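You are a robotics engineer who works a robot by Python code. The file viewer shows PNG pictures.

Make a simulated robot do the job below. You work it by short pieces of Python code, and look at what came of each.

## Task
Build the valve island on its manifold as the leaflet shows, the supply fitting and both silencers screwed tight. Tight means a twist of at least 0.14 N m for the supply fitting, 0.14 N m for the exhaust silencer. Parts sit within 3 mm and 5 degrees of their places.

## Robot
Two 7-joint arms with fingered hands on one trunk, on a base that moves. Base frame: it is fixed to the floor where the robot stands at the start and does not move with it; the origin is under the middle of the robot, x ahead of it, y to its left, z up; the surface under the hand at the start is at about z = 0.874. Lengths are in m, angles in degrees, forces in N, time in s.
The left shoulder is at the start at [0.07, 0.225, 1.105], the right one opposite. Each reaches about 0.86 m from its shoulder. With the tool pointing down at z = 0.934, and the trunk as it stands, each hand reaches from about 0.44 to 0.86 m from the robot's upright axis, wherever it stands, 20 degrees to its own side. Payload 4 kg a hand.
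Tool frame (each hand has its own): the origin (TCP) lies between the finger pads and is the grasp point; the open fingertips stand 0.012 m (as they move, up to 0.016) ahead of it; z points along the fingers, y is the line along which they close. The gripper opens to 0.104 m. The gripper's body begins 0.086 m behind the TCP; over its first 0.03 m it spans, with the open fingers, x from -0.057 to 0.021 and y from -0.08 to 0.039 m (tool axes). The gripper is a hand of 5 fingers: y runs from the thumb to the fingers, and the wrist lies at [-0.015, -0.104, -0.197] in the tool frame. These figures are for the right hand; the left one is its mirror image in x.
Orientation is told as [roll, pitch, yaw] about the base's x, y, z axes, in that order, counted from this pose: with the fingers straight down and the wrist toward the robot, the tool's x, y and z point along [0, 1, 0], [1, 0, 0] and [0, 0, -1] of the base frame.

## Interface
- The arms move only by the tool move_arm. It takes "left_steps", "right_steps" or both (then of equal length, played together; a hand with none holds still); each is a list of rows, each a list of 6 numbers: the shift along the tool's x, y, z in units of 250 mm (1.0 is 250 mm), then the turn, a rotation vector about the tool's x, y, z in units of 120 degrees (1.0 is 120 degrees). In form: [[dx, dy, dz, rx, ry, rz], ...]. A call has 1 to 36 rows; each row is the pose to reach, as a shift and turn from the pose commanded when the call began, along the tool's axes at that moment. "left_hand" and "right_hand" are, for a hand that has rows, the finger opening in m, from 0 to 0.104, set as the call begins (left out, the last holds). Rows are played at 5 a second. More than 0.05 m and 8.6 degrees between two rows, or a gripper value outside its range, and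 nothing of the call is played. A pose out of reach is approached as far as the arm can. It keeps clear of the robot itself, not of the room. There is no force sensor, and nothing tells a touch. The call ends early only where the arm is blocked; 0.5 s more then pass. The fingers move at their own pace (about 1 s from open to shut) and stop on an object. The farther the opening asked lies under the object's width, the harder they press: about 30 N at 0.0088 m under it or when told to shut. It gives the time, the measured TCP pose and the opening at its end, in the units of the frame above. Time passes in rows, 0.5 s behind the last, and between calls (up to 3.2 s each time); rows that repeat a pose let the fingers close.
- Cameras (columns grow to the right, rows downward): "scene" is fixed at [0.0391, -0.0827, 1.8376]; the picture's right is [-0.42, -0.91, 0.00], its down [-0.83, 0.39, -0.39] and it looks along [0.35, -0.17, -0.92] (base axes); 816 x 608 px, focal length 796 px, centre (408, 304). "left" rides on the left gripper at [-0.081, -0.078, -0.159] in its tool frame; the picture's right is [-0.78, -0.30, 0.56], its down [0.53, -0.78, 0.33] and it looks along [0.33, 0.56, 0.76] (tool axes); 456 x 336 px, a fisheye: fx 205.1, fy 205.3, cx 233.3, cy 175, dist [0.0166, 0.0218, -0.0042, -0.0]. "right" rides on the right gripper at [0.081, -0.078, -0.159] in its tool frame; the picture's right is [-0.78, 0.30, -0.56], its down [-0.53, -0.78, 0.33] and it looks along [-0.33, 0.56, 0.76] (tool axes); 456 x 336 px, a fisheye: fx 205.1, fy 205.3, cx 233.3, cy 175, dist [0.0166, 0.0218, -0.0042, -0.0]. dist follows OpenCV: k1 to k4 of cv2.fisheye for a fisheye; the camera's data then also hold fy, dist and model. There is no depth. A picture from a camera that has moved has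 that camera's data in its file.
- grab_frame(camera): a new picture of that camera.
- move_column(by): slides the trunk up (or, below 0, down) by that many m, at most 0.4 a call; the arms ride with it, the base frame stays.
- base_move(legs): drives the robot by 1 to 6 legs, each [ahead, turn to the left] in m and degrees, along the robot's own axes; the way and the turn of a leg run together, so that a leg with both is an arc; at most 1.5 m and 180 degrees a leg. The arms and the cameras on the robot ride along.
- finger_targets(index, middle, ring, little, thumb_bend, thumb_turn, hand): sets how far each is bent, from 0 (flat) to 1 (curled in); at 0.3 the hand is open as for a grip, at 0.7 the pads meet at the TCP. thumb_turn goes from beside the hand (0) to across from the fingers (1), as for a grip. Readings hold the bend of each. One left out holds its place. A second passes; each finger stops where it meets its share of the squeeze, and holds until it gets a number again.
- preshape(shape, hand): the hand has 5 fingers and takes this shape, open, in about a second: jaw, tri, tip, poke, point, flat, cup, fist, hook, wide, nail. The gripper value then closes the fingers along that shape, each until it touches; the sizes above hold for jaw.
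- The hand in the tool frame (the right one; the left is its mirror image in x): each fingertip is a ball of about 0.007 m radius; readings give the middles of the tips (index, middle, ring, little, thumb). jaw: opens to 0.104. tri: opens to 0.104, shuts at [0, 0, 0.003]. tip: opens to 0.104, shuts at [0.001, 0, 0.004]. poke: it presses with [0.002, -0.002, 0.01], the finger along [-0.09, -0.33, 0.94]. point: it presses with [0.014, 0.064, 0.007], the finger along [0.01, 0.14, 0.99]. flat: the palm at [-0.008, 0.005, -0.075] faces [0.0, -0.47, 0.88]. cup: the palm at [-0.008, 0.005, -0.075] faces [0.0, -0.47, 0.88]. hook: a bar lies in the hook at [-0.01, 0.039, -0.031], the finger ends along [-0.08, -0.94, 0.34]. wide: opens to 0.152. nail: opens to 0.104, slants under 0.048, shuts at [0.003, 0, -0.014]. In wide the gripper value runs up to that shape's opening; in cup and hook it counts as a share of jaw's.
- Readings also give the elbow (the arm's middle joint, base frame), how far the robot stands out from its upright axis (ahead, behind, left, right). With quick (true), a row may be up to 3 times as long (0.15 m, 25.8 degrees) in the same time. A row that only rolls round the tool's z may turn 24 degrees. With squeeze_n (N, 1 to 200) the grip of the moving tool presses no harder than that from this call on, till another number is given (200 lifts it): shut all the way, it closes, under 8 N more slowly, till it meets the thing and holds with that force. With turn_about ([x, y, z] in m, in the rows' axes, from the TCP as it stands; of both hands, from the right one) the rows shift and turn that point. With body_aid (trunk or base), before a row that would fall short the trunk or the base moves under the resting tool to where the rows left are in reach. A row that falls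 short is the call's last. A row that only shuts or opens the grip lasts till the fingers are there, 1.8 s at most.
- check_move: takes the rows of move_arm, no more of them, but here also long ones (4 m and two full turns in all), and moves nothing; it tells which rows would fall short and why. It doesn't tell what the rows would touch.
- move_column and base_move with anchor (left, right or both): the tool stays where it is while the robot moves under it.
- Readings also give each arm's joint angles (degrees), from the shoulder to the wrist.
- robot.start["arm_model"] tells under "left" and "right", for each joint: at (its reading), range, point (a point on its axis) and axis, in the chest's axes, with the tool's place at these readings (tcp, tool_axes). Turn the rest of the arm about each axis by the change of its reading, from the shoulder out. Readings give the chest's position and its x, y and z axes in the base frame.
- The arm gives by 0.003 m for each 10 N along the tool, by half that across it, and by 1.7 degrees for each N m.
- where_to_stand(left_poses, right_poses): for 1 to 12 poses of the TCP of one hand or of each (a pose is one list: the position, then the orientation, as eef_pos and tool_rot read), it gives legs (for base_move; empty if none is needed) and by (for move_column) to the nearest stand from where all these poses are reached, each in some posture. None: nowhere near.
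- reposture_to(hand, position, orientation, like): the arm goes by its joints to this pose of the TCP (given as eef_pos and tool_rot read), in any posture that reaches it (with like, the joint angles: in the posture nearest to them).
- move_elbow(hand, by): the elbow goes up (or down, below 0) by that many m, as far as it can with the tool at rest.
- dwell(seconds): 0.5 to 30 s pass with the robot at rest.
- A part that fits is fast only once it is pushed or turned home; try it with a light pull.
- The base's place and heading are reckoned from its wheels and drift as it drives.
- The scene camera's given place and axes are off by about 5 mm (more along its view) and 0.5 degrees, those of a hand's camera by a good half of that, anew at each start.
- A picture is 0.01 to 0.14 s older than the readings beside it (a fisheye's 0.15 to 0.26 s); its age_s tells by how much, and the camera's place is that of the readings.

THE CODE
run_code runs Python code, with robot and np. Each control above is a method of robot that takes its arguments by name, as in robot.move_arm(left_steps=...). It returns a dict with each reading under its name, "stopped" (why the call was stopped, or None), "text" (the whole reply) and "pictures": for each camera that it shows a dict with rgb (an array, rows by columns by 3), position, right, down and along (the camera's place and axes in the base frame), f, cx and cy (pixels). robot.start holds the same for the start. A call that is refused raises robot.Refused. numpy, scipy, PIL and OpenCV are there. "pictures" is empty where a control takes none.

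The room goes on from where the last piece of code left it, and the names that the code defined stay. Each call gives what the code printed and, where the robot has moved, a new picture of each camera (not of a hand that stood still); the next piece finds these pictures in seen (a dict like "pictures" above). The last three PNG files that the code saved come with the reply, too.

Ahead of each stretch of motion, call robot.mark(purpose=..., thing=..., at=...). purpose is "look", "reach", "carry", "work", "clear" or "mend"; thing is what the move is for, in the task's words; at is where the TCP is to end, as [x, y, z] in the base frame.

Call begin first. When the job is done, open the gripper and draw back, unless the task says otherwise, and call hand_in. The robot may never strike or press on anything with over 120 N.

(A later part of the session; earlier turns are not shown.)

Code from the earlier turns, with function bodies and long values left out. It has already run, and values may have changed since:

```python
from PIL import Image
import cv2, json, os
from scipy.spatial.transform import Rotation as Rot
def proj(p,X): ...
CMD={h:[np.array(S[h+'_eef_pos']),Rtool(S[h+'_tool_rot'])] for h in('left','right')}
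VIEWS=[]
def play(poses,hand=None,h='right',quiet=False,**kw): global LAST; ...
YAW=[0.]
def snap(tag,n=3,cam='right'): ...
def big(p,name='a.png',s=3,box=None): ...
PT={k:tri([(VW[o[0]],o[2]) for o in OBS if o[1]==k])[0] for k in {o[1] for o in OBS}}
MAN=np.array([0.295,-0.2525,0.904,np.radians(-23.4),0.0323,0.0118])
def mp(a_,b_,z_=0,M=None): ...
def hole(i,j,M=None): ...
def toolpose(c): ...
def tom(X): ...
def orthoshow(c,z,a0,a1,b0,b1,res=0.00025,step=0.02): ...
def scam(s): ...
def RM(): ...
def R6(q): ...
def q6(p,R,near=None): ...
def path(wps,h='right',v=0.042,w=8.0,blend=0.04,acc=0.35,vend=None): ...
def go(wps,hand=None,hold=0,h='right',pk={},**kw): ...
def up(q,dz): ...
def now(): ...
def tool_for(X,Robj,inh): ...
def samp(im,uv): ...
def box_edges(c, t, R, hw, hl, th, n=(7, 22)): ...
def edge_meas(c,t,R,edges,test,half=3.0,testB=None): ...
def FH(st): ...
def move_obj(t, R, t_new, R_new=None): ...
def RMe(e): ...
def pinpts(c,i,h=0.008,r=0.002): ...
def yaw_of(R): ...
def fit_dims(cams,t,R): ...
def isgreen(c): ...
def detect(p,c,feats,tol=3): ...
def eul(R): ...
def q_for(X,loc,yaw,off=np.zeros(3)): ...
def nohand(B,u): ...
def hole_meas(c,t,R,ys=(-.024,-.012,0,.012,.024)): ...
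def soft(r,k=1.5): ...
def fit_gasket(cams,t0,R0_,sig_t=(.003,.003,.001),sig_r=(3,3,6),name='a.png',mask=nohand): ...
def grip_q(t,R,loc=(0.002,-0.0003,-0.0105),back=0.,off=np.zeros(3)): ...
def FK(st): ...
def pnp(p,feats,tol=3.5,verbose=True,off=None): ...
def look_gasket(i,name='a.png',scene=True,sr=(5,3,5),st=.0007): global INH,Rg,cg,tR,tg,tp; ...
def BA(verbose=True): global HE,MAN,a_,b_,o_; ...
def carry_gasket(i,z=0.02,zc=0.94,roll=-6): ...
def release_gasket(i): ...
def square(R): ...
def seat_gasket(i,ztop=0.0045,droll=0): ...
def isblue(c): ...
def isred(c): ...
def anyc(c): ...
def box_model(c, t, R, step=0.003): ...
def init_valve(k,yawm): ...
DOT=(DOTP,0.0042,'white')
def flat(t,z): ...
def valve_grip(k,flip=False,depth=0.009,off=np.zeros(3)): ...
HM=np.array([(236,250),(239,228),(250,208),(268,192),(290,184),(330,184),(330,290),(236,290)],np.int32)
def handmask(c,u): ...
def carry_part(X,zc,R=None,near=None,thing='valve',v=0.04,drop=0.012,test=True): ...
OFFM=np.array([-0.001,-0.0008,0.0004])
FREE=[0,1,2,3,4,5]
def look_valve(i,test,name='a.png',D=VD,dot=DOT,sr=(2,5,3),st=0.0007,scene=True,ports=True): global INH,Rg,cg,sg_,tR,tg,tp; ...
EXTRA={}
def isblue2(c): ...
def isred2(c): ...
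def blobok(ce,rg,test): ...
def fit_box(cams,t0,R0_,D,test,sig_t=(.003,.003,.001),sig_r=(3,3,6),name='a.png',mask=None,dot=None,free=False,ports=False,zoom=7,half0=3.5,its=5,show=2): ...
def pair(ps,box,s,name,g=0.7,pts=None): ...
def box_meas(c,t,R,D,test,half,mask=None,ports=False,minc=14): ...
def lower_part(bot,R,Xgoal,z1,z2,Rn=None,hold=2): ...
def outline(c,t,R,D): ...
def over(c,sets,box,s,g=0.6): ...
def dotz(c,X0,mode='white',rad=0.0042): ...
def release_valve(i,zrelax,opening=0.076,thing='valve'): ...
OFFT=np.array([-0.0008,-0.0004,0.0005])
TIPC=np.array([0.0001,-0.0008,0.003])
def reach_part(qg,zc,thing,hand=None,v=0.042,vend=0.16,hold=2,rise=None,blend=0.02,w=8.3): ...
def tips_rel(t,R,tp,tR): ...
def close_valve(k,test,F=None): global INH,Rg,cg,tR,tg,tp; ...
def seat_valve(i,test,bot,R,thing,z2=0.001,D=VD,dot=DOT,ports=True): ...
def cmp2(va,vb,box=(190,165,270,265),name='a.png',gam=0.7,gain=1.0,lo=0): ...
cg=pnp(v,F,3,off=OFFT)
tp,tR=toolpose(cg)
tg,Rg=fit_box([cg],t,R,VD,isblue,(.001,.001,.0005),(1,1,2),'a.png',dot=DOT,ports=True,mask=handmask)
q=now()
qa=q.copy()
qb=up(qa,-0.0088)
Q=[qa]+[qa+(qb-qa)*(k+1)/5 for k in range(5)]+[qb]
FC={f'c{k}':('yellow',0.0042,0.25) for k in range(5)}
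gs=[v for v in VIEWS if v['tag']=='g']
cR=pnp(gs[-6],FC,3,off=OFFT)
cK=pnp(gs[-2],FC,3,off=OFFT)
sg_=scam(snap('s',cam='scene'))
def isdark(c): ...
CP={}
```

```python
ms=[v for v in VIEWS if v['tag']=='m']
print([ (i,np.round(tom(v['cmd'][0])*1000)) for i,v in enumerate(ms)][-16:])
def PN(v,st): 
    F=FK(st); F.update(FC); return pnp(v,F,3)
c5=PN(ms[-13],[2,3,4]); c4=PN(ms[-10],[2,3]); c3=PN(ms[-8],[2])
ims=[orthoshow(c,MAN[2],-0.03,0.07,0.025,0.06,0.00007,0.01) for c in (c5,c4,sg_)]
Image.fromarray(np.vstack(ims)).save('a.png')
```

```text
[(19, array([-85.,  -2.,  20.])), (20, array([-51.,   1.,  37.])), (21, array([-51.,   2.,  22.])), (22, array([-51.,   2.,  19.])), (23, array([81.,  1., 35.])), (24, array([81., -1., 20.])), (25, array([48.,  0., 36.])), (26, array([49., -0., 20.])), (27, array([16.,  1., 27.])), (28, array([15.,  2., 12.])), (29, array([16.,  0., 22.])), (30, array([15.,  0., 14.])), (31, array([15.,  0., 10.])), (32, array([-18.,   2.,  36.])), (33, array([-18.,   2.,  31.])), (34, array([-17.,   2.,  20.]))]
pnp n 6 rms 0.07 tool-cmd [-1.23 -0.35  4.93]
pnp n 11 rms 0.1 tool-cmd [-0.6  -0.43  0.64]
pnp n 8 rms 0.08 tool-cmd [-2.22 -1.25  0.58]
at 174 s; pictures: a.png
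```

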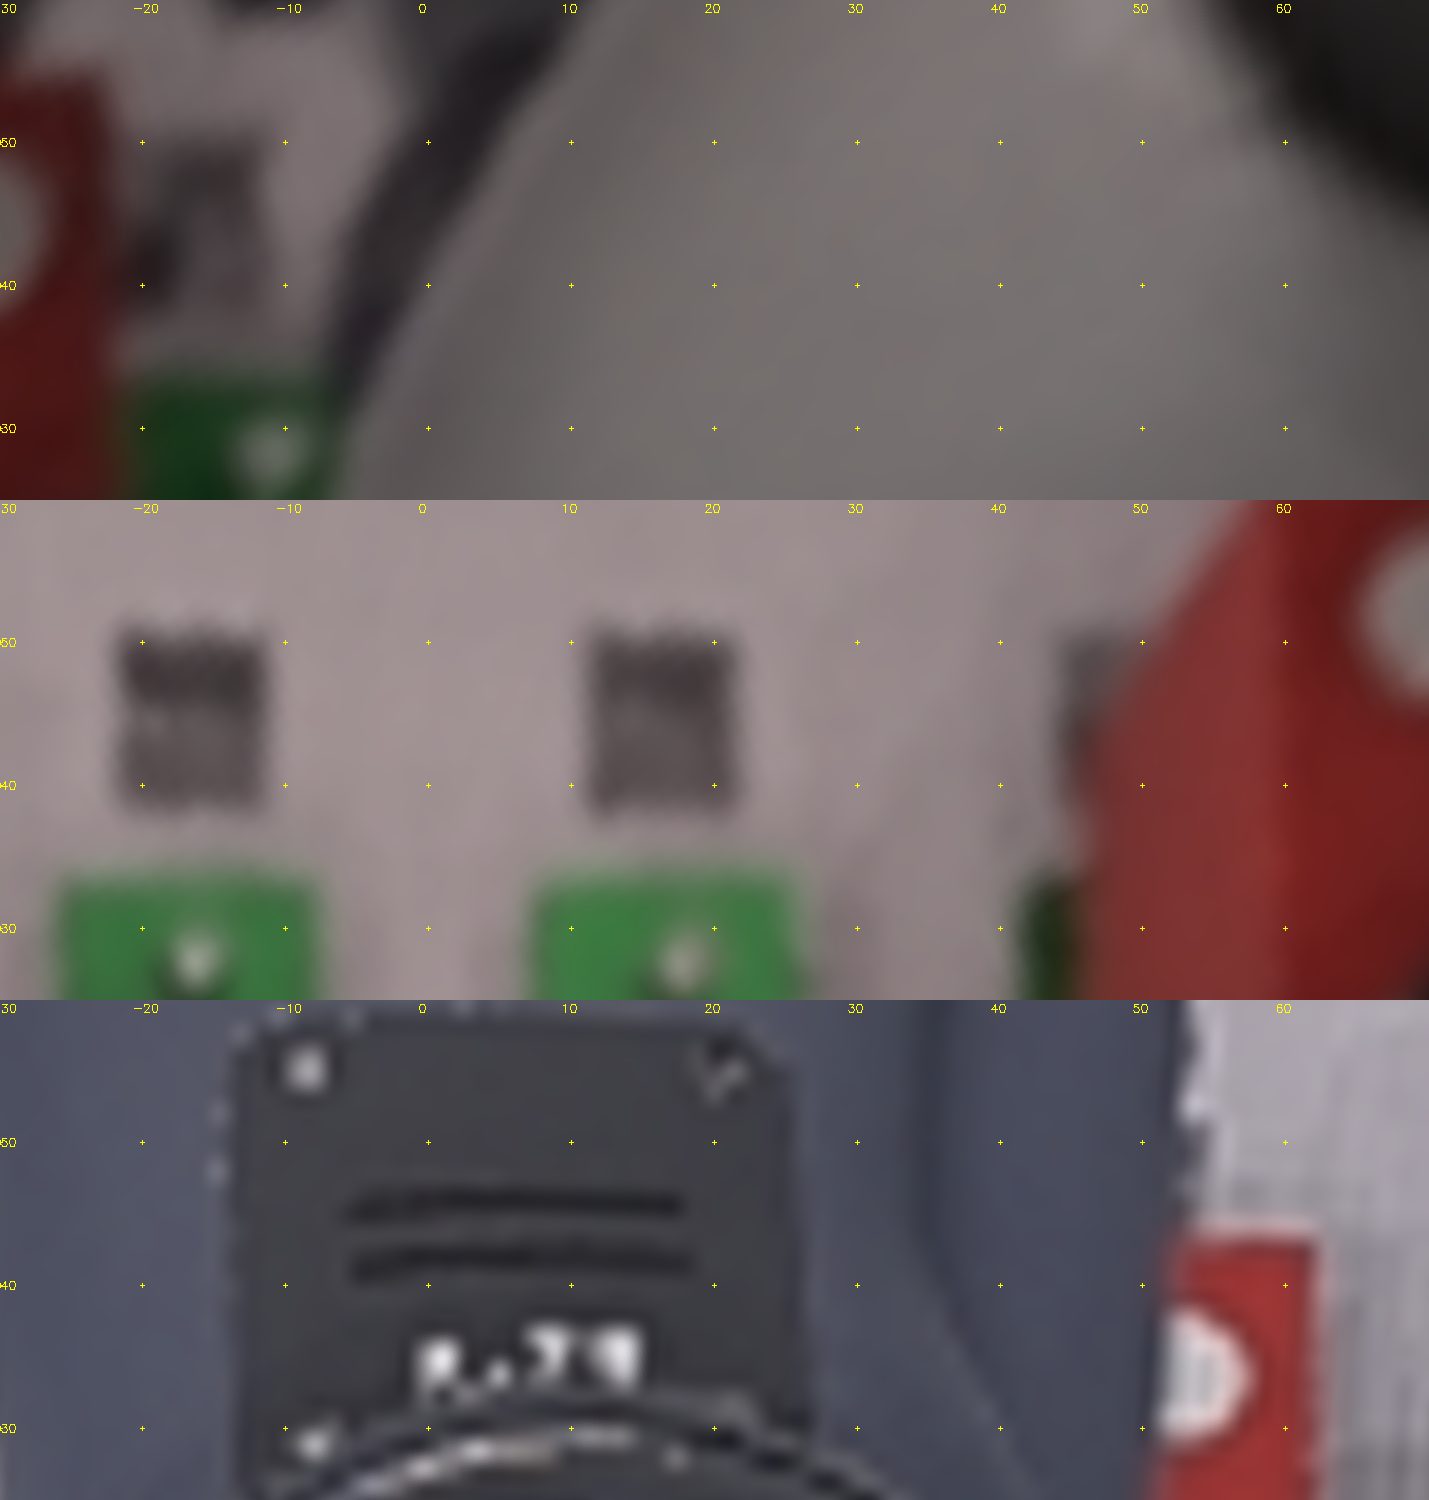

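```python
SOCKB=0.0443; CD=np.array([0.0085,0.0107,0.028]); CDOT=(np.array([0,0,0.0014]),0.0042,'yellow'); YC=np.degrees(MAN[3])+90
def sock(i): return mp((i-2.5)*MAN[4],SOCKB,0)
def let_go(zrelax,opening,ztop,thing,shift=np.zeros(3),nh=2,v=0.025):
    q=now(); q[2]=zrelax; q[:3]+=shift; q1=q.copy(); q1[2]=ztop
    robot.mark(purpose='clear',thing=thing,at=list(map(float,q1[:3])))
    n=int(np.ceil((ztop-zrelax)/v))+1; s=(1-np.cos(np.pi*(np.arange(n)+1)/n))/2
    Q=[q]*nh+[q+(q1-q)*k for k in s]
    return play([(x[:3],R6(x)) for x in Q],hand=opening,squeeze_n=14)
let_go(0.9172,0.076,0.953,'blue valve',nh=3); FREE.remove(2)
PT['v2']=hole(2,1)+RM()@DOT[0]+[0,0,0.0302]; EXTRA['v2']=('white',0.0042,0.4)
CT={k:mp(-0.240+0.045*k,0.1515,0.905-MAN[2]) for k in range(5)}
qg=q_for(CT[4]-[0,0,0.005],TIPC,YC,OFFT); qh=up(qg,0.016); print(qg)
q1=qg.copy(); q1[2]=0.95
robot.mark(purpose='reach',thing='coil',at=list(map(float,qg[:3])))
go([q1,qh],hand=0.027,hold=2,pk=dict(v=0.04,w=8.3,acc=0.35,vend=0.25,blend=0.02))
v=snap('pre'); F=dict(FC); F.update(EXTRA); cg=pnp(v,F,3,off=OFFT); tp,tR=toolpose(cg); sg_=scam(snap('s',cam='scene'))
print(tips_rel(CT[4],RM(),tp,tR)); big(v,'b.png',3); big(sg_,'c.png',6,(310,190,580,420))
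```

```text
t 175.2 pos [0.3033, -0.2373, 0.9545] rot [0.0, 0.1, -23.5] gap 0.0765 stopped None
  cmd [ 0.3044 -0.2366  0.953 ] [  0.     0.   -23.32] tips [-0.0018, 0.0445, 0.0036] [0.0006, -0.0455, 0.0027] q [-32.5, 20.0, -14.1, 136.0, -18.8, -74.2, 49.4]
[ 0.4599 -0.2555  0.9025 66.5756  0.      0.    ]
t 178.5 pos [0.4594, -0.2545, 0.9181] rot [0.2, -0.1, 66.6] gap 0.0262 stopped None
  cmd [ 0.4599 -0.2555  0.9185] [ 0.    0.   66.58] tips [0.0002, 0.0198, 0.0043] [-0.0004, -0.0214, 0.0027] q [18.2, 50.3, -38.8, 91.3, 81.4, -53.0, -54.2]
pnp n 8 rms 0.33 tool-cmd [-1.36 -0.14  0.33]
[[-20.6  -0.8   9.5]
 [ 20.6  -0.1  11.1]]
at 179 s; pictures: scene, right, b.png, c.png
```

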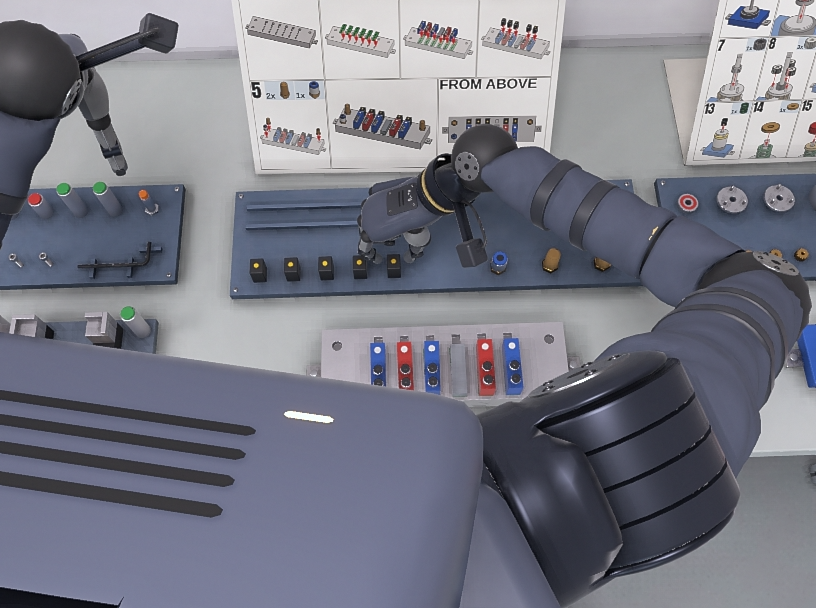

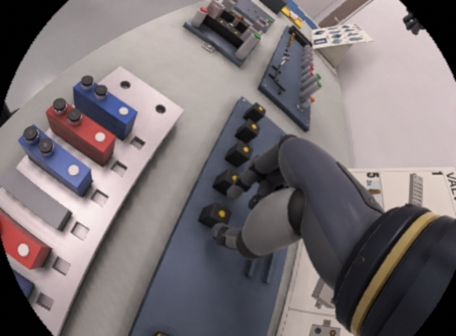

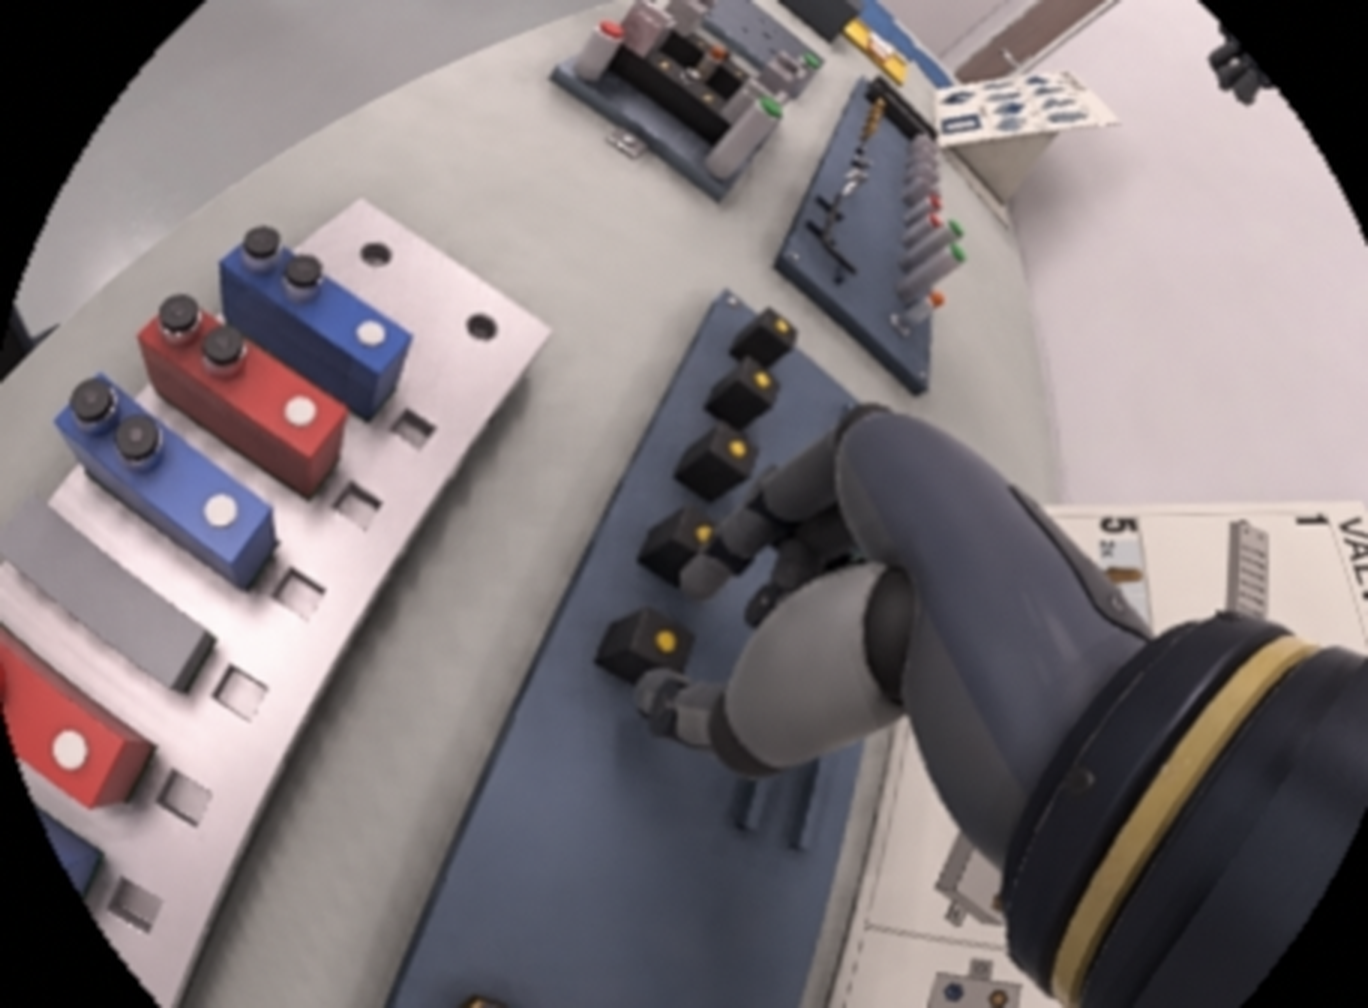

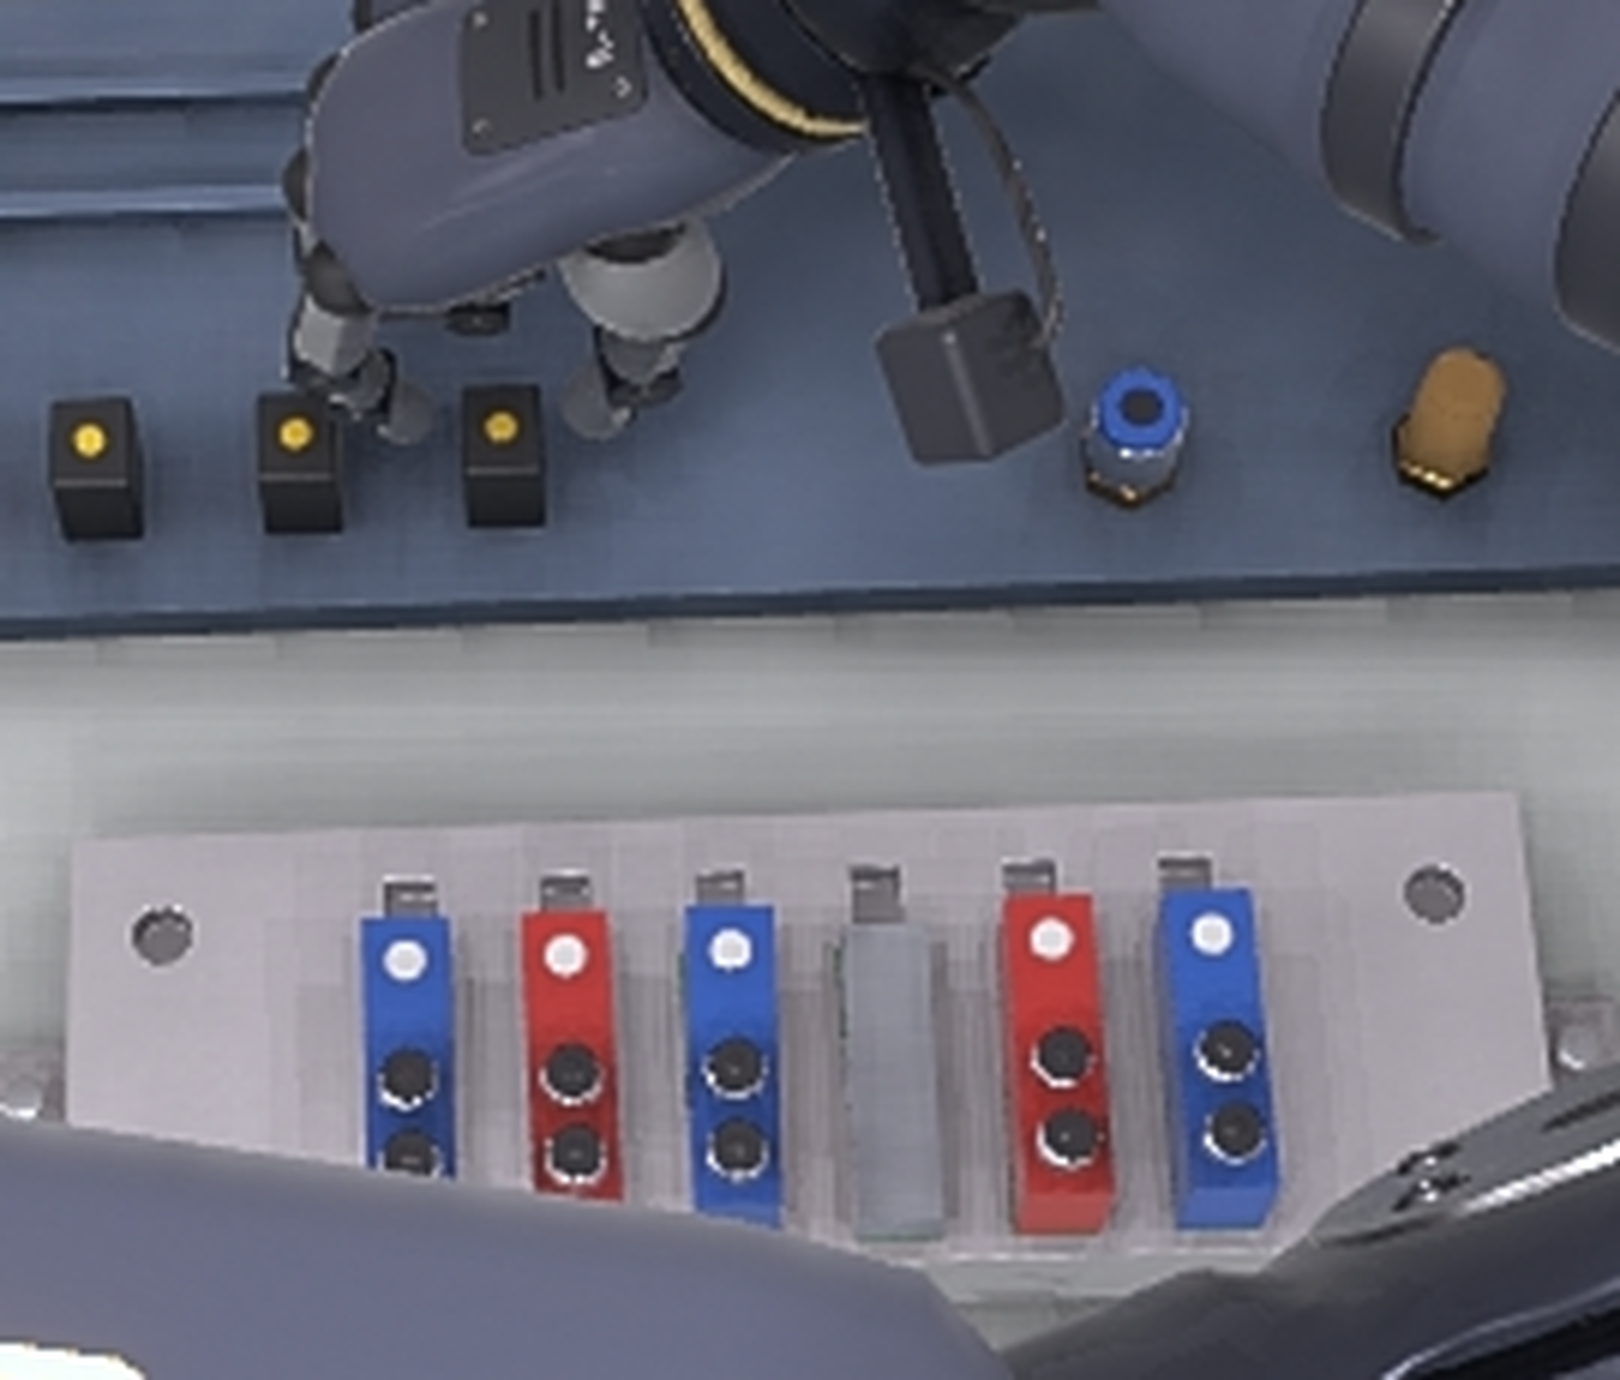

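```python
F={k:FC[k] for k in ('c0','c1','c2','c4')}; F.update(EXTRA); cg=pnp(v,F,3,off=OFFT); tp,tR=toolpose(cg)
for o in cg['ob']: print(o[0],(proj(cg,PT[o[0]])-o[1]).round(2))
for i,test in ((0,isblue2),(1,isred2),(2,isblue2),(4,isred2),(5,isblue2)):
    t_,R_=fit_box([cg,sg_] if i<5 else [sg_,cg],hole(i,1)+[0,0,0.030],RM(),[0.009,0.032,0.0268],test,(.002,.002,.002),(2,2,2),None,dot=DOT,ports=True,mask=lambda c,u: handmask(c,u) or (c.get('model') is None and u[1]>378+(u[0]-310)*0.125-1 and u[0]<470),half0=2.4)
    print('   dot',tom(t_+R_@DOT[0])*1000)
print(tips_rel(CT[4],RM(),tp,tR))
```

```text
pnp n 7 rms 0.31 tool-cmd [-1.4  -0.07  0.3 ]
c0 [ 0.09 -0.06]
c1 [ 0.07 -0.02]
c2 [-0.1  -0.22]
c4 [0.02 0.01]
v0 [-0.19  0.64]
v1 [-0.44  0.78]
v2 [ 0.22 -0.03]
box m [-82.9    0.08  29.64] z 0.9232 rot [ 2.2 -1.3 -0.6] n [63, 33] dots 2 med 0.39 sd [0.09 0.1  0.16] [0.3 0.3 0.2] 
   dot [-82.7245  22.012   31.7809]
box m [-49.76   0.03  29.99] z 0.9236 rot [ 1.9 -2.6  0.3] n [77, 47] dots 2 med 0.37 sd [0.07 0.08 0.17] [0.3 0.2 0.1] 
   dot [-49.9645  21.9734  32.0129]
box m [-16.63   0.03  30.47] z 0.924 rot [ 0.9 -1.  -1.2] n [28, 37] dots 2 med 0.25 sd [0.09 0.1  0.32] [0.5 0.5 0.2] 
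   dot [-16.1832  22.001   32.0987]
box m [49.35  0.11 31.15] z 0.9247 rot [-1.7  0.1 -0.2] n [39, 43] dots 2 med 0.66 sd [0.11 0.07 0.25] [0.3 0.3 0.2] 
   dot [49.4111 22.1404 31.7882]
box m [82.47  0.5  30.25] z 0.9238 rot [-2.8  0.1  0.1] n [42, 6] dots 1 med 0.22 sd [0.14 0.18 0.52] [0.5 0.5 0.2] 
   dot [82.427  22.5365 30.4838]
[[-20.7  -0.8   9.5]
 [ 20.5  -0.1  11.1]]
at 179 s; pictures: none, as the robot has not moved
```

```python
def sock_meas(c,i,half=(0.00525,0.0063),X0=None,skip=()):
    # centre of a socket from its four rims in the manifold plane
    im=c['rgb'].astype(float).mean(2,keepdims=True).repeat(3,2); X0=sock(i) if X0 is None else X0; Rm=RM(); out=[]
    for ax in (0,1):
        for sg in (-1,1):
            s=np.linspace(-0.0022,0.0022,23); pr=[]
            for w in np.linspace(-0.003,0.003,7):
                P=np.zeros((23,3)); P[:,ax]=sg*(half[ax]+s); P[:,1-ax]=w
                pr.append(samp(im,proj(c,X0+P@Rm.T))[:,0])
            I=np.mean(pr,0); g=np.gradient(I); k=np.argmax(g); lo,hi=max(k-5,0),min(k+6,23); w=np.clip(g[lo:hi],0,None)
            out.append(sg*(half[ax]+(w*s[lo:hi]).sum()/w.sum())*1000)
    return np.round(out,2), np.round([(out[0]+out[1])/2,(out[2]+out[3])/2],2)
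for i in range(6): print(i,sock_meas(cg,i))
for i in (2,3): print('old',i,sock_meas(c4,i))
c5=PN(ms[-12],[2,3,4])
for i in (2,3,4): print('old5',i,sock_meas(c5,i))
for i in range(6): print('sc',i,sock_meas(sg_,i))
Image.fromarray(orthoshow(cg,MAN[2],-0.15,0.1,0.02,0.07,0.00014,0.01)).save('a.png')
```

```text
0 (array([-5.06,  5.45, -5.51,  6.94]), array([0.19, 0.72]))
1 (array([-5.23,  5.62, -5.59,  7.23]), array([0.19, 0.82]))
2 (array([-5.48,  5.53, -5.62,  7.67]), array([0.02, 1.02]))
3 (array([-5.94,  5.61, -5.49,  7.77]), array([-0.17,  1.14]))
4 (array([-5.97,  4.98, -5.36,  7.61]), array([-0.49,  1.12]))
5 (array([-5.83,  4.6 , -5.03,  7.48]), array([-0.62,  1.23]))
old 2 (array([-5.08,  5.23, -5.9 ,  6.27]), array([0.07, 0.18]))
old 3 (array([-5.42,  4.89, -5.91,  6.11]), array([-0.27,  0.1 ]))
pnp n 13 rms 0.12 tool-cmd [-0.21 -0.66  0.5 ]
old5 2 (array([-5.22,  5.4 , -6.06,  6.12]), array([0.09, 0.03]))
old5 3 (array([-5.28,  5.26, -5.74,  6.3 ]), array([-0.01,  0.28]))
old5 4 (array([-5.41,  5.04, -5.88,  6.47]), array([-0.19,  0.3 ]))
sc 0 (array([-5.62,  5.91, -6.74,  6.76]), array([0.15, 0.01]))
sc 1 (array([-5.5 ,  5.96, -6.57,  6.93]), array([0.23, 0.18]))
sc 2 (array([-5.33,  4.99, -6.78,  6.43]), array([-0.17, -0.17]))
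sc 3 (array([-5.25,  5.04, -6.2 ,  6.04]), array([-0.1 , -0.08]))
sc 4 (array([-6.17,  5.24, -7.59,  6.44]), array([-0.47, -0.57]))
sc 5 (array([-6.02,  5.37, -7.41,  6.43]), array([-0.32, -0.49]))
at 179 s; pictures: a.png
```

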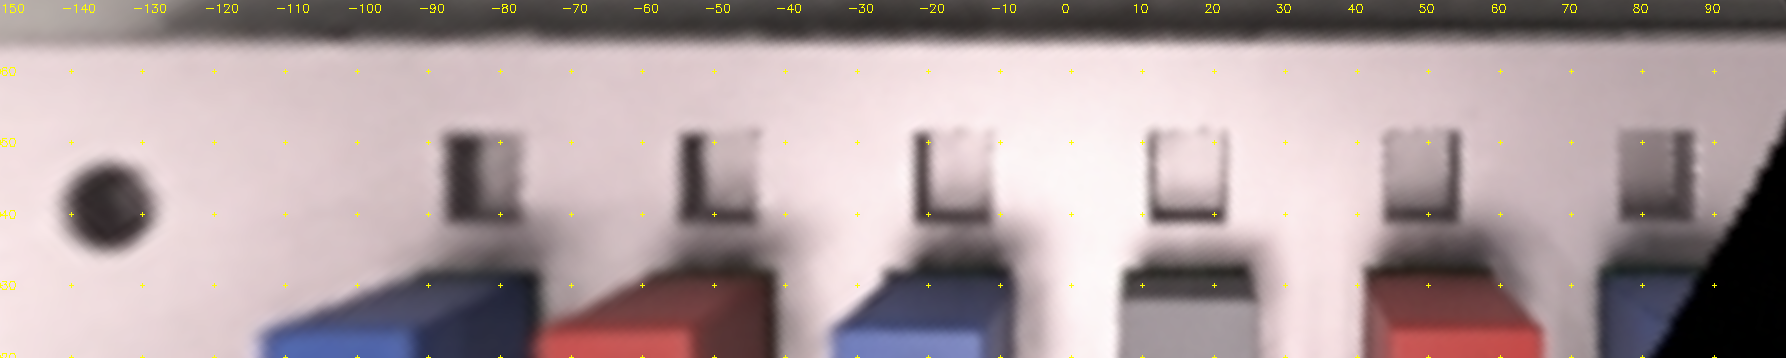

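```python
SOCKB=0.0446
q=now(); q[:3]+=RM()@[0,0.0003,-0.0150]
robot.mark(purpose='reach',thing='coil',at=list(map(float,q[:3])))
go([q],hold=1,pk=dict(v=0.008,acc=0.6,vend=0.4))
r=play([tuple(CMD['right'])],hand=0.0,squeeze_n=12)
v=snap('g'); F={k:FC[k] for k in ('c0','c1','c2','c3')}; F.update(EXTRA); cg=pnp(v,F,3,off=OFFT); tp,tR=toolpose(cg); sg_=scam(snap('s',cam='scene'))
print(tips_rel(CT[4],RM(),tp,tR)); big(v,'b.png',10,(180,160,280,260)); big(sg_,'c.png',12,(340,220,440,300))
```

```text
t 179.6 pos [0.4613, -0.2561, 0.9048] rot [0.2, -0.1, 66.5] gap 0.0262 stopped None
  cmd [ 0.4602 -0.2556  0.9035] [ 0.    0.   66.58] tips [0.0002, 0.0198, 0.0043] [-0.0004, -0.0214, 0.0027] q [17.8, 49.0, -39.1, 88.9, 81.5, -52.1, -56.3]
t 181.1 pos [0.4614, -0.256, 0.9049] rot [0.1, -0.1, 66.5] gap 0.0157 stopped None
  cmd [ 0.4602 -0.2556  0.9035] [ 0.    0.   66.58] tips [0.0004, 0.0135, 0.0042] [-0.0003, -0.0141, 0.0018] q [17.8, 49.1, -39.1, 88.9, 81.5, -52.0, -56.3]
pnp n 7 rms 0.37 tool-cmd [-1.16 -0.87  0.65]
[[-13.7  -0.2  -5. ]
 [ 13.9   0.6  -2.7]]
at 181 s; pictures: scene, right, b.png, c.png
```

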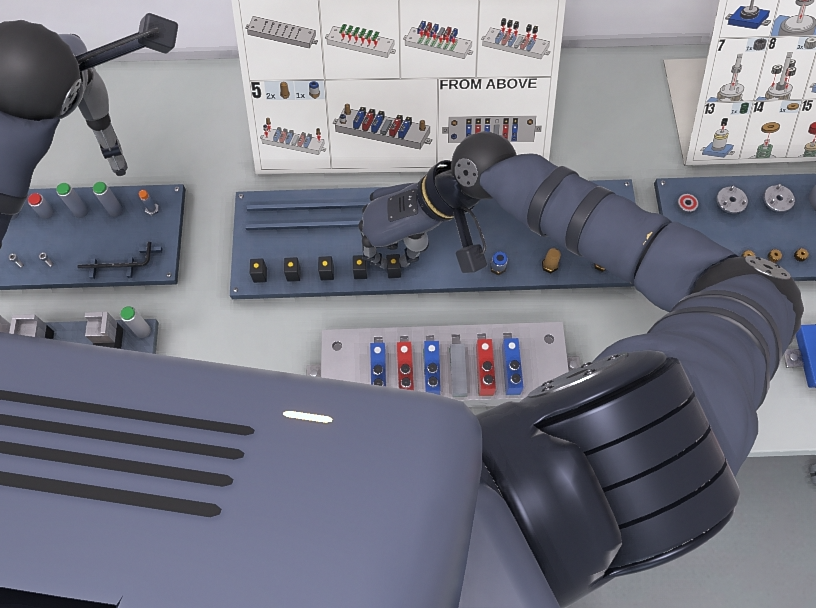

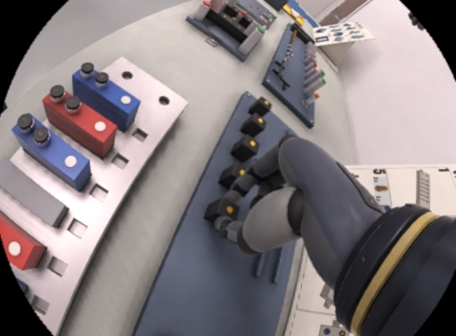

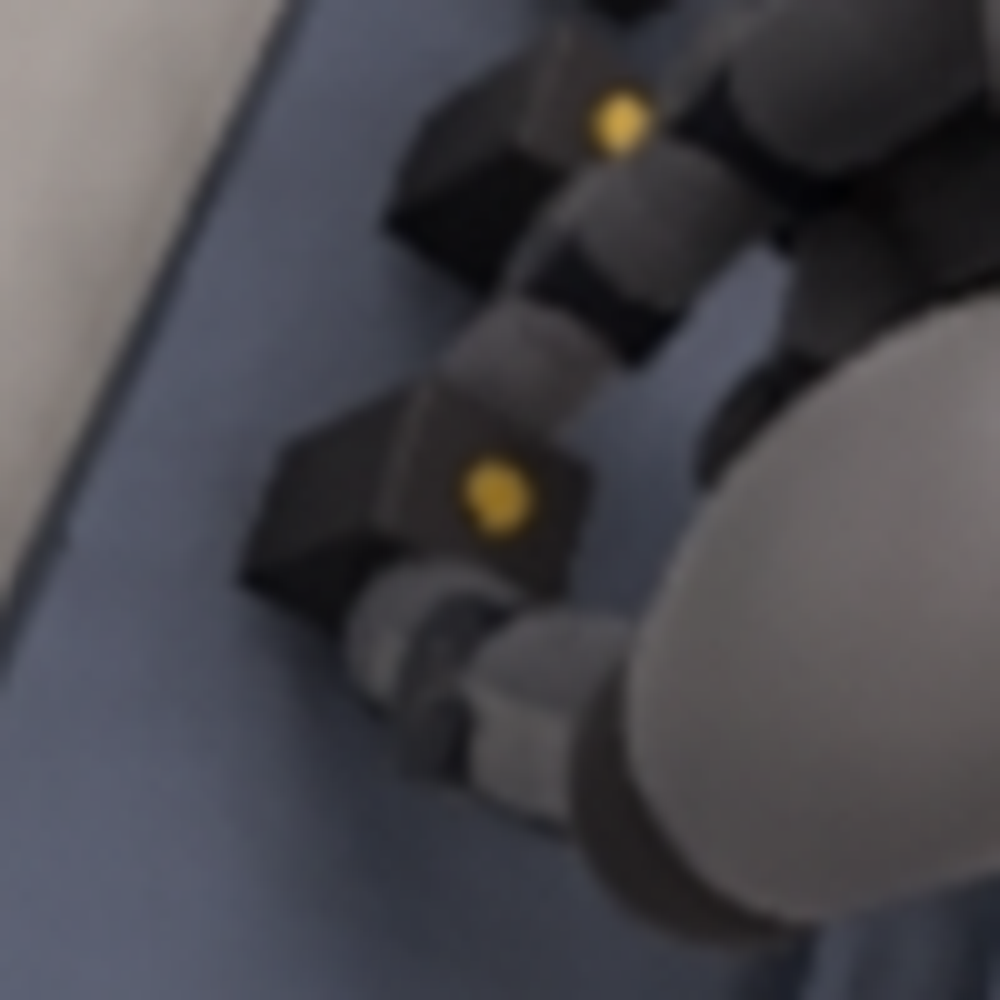

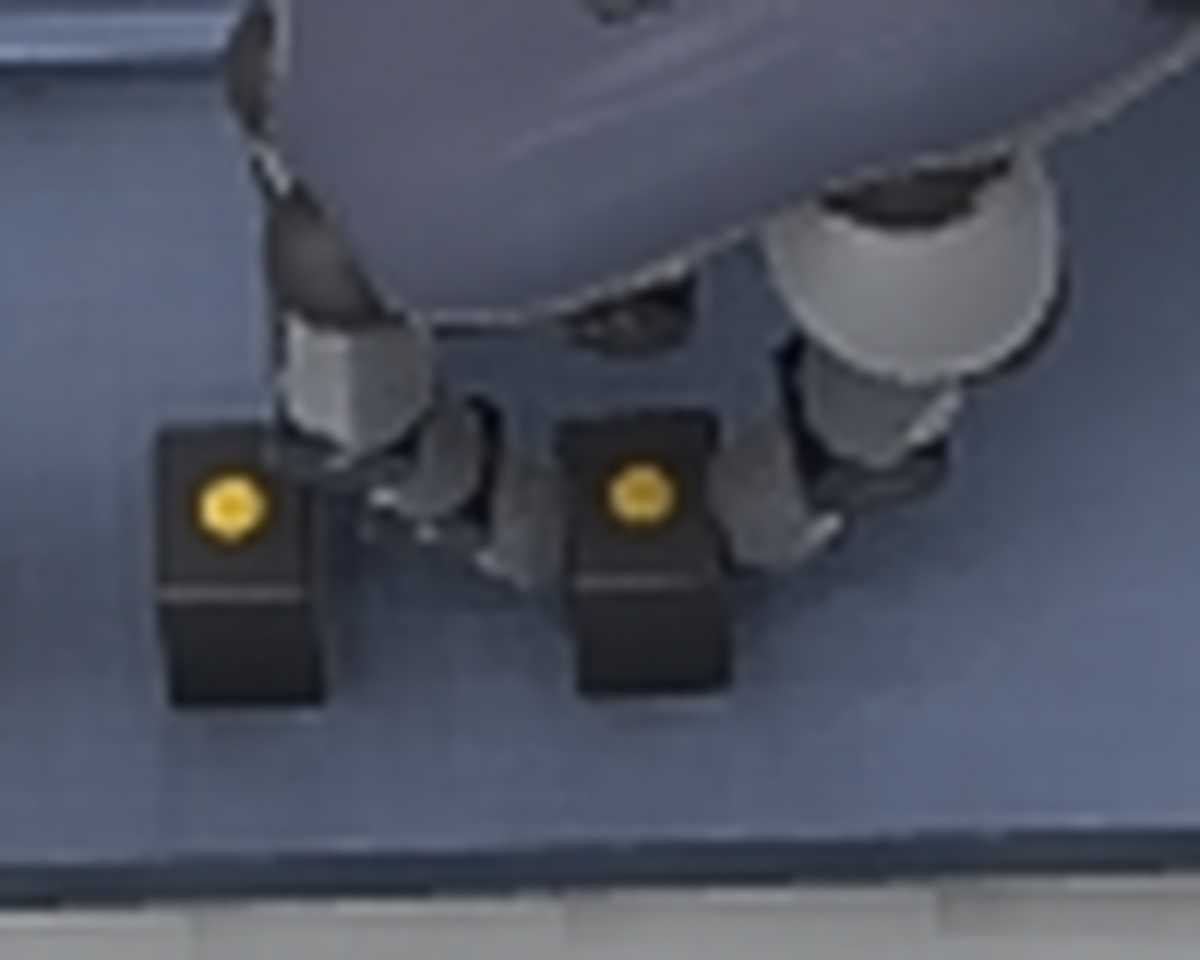

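```python
def isdark2(c): return (c.max(-1)<105)&(c[...,2]<1.25*c[...,0]+4)&(c[...,0]<1.3*c[...,1]+4)
# the hand's outline in the hand camera at this small opening
HM_old=HM.copy()
HMC=np.array([[180+x/10,160+y/10] for x,y in [(430,370),(470,310),(540,210),(680,100),(780,0),(1000,-300),(2000,-300),(2000,1400),(1000,1400),(760,960),(600,860),(400,780),(335,660),(350,590),(430,550),(520,590),(620,600),(640,470),(560,445)]],np.float32)
def cmask(c,u): return c.get('model') is not None and cv2.pointPolygonTest(HMC,(float(u[0]),float(u[1])),True)>-0.5
tg,Rg=fit_box([cg,sg_],CT[4],RM(),CD,isdark,(.001,.001,.0005),(1,1,2),'g.png',dot=CDOT,mask=cmask,zoom=12,half0=2.4)
INH=(tR.T@(tg-tp),tR.T@Rg); print(INH[0]*1000)
INH=(INH[0],tR.T@RM())
COILS=[0,1,2,3]
def carry_coil(i,zc=0.942,hover=0.013):
    X=sock(i)+[0,0,0.028+hover]; qT=tool_for(X-OFFM,RM(),INH)
    q=now(); q0=up(q,0.012); q1=q.copy(); q1[2]=zc; q2=qT.copy(); q2[2]=zc
    robot.mark(purpose='carry',thing='coil',at=list(map(float,qT[:3]-[0,0,hover])))
    Q=[up(q,0.002),up(q,0.006),q0]; C0=CMD['right']; CMD['right']=[q0[:3],R6(q0)]
    Q+=list(path([q1,q2,qT],v=0.035,acc=0.4,vend=0.25,blend=0.012)); CMD['right']=C0; Q+=[qT,qT]
    r=play([(x[:3],R6(x)) for x in Q]); YAW[0]=qT[3]; return r
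def look_coil(i,name='a.png',sr=(3,3,3),st=0.001,scene=True):
    global INH,tp,tR,cg,tg,Rg,sg_
    v=snap('c'); F={f'c{k}':FC[f'c{k}'] for k in COILS}; F.update(EXTRA); cg=pnp(v,F,3); tp,tR=toolpose(cg); sg_=scam(snap('s',cam='scene'))
    tg,Rg=fit_box([cg]+([sg_] if scene else []),tp+tR@INH[0],tR@INH[1],CD,isdark2,(.0015,.0015,st),sr,name,dot=CDOT,mask=cmask,zoom=12,half0=2.6)
    old=INH; INH=(tR.T@(tg-tp),tR.T@Rg); bot=tg+Rg@[0,0,-0.036]
    print('top err',((tom(tg)-tom(sock(i)))*1000).round(2),'peg err',((tom(bot)-tom(sock(i)))*1000).round(2),'inh',(INH[0]*1000).round(2),'turned in hand',np.degrees(Rot.from_matrix(INH[1]@old[1].T).as_rotvec()).round(1))
carry_coil(0); look_coil(0); big(VIEWS[-1],'b.png',3)
```

```text
box m [-60.33 151.58  11.38] z 0.905 rot [-0.3 -1.3  1.1] n [8, 22] dots 2 med 0.24 sd [0.15 0.2  0.35] [0.5 0.5 0.7] 
[ 0.1843  0.1087 -0.8043]
t 183.7 pos [0.3718, -0.1922, 0.9346] rot [0.2, -0.1, 66.5] gap 0.0159 stopped None
  cmd [ 0.3707 -0.1928  0.9334] [ 0.04 -0.06 66.62] tips [0.0004, 0.0135, 0.0042] [0.0011, -0.0142, 0.0018] q [7.2, 55.2, -40.6, 113.2, 65.1, -47.1, -33.2]
pnp n 3 rms 0.26 tool-cmd [-1.3  -0.96  0.26]
box m [-82.47  44.6   40.46] z 0.934 rot [ 1.  -1.6  0.2] n [12, 8] dots 2 med 0.23 sd [0.18 0.22 0.46] [1.1 0.9 1.1] 
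top err [ 0.03  0.   40.46] peg err [1.05 0.61 4.48] inh [-0.03  0.34 -0.4 ] turned in hand [ 1.5 -1.  -0.2]
at 184 s; pictures: scene, right, g.png, a.png, b.png
```

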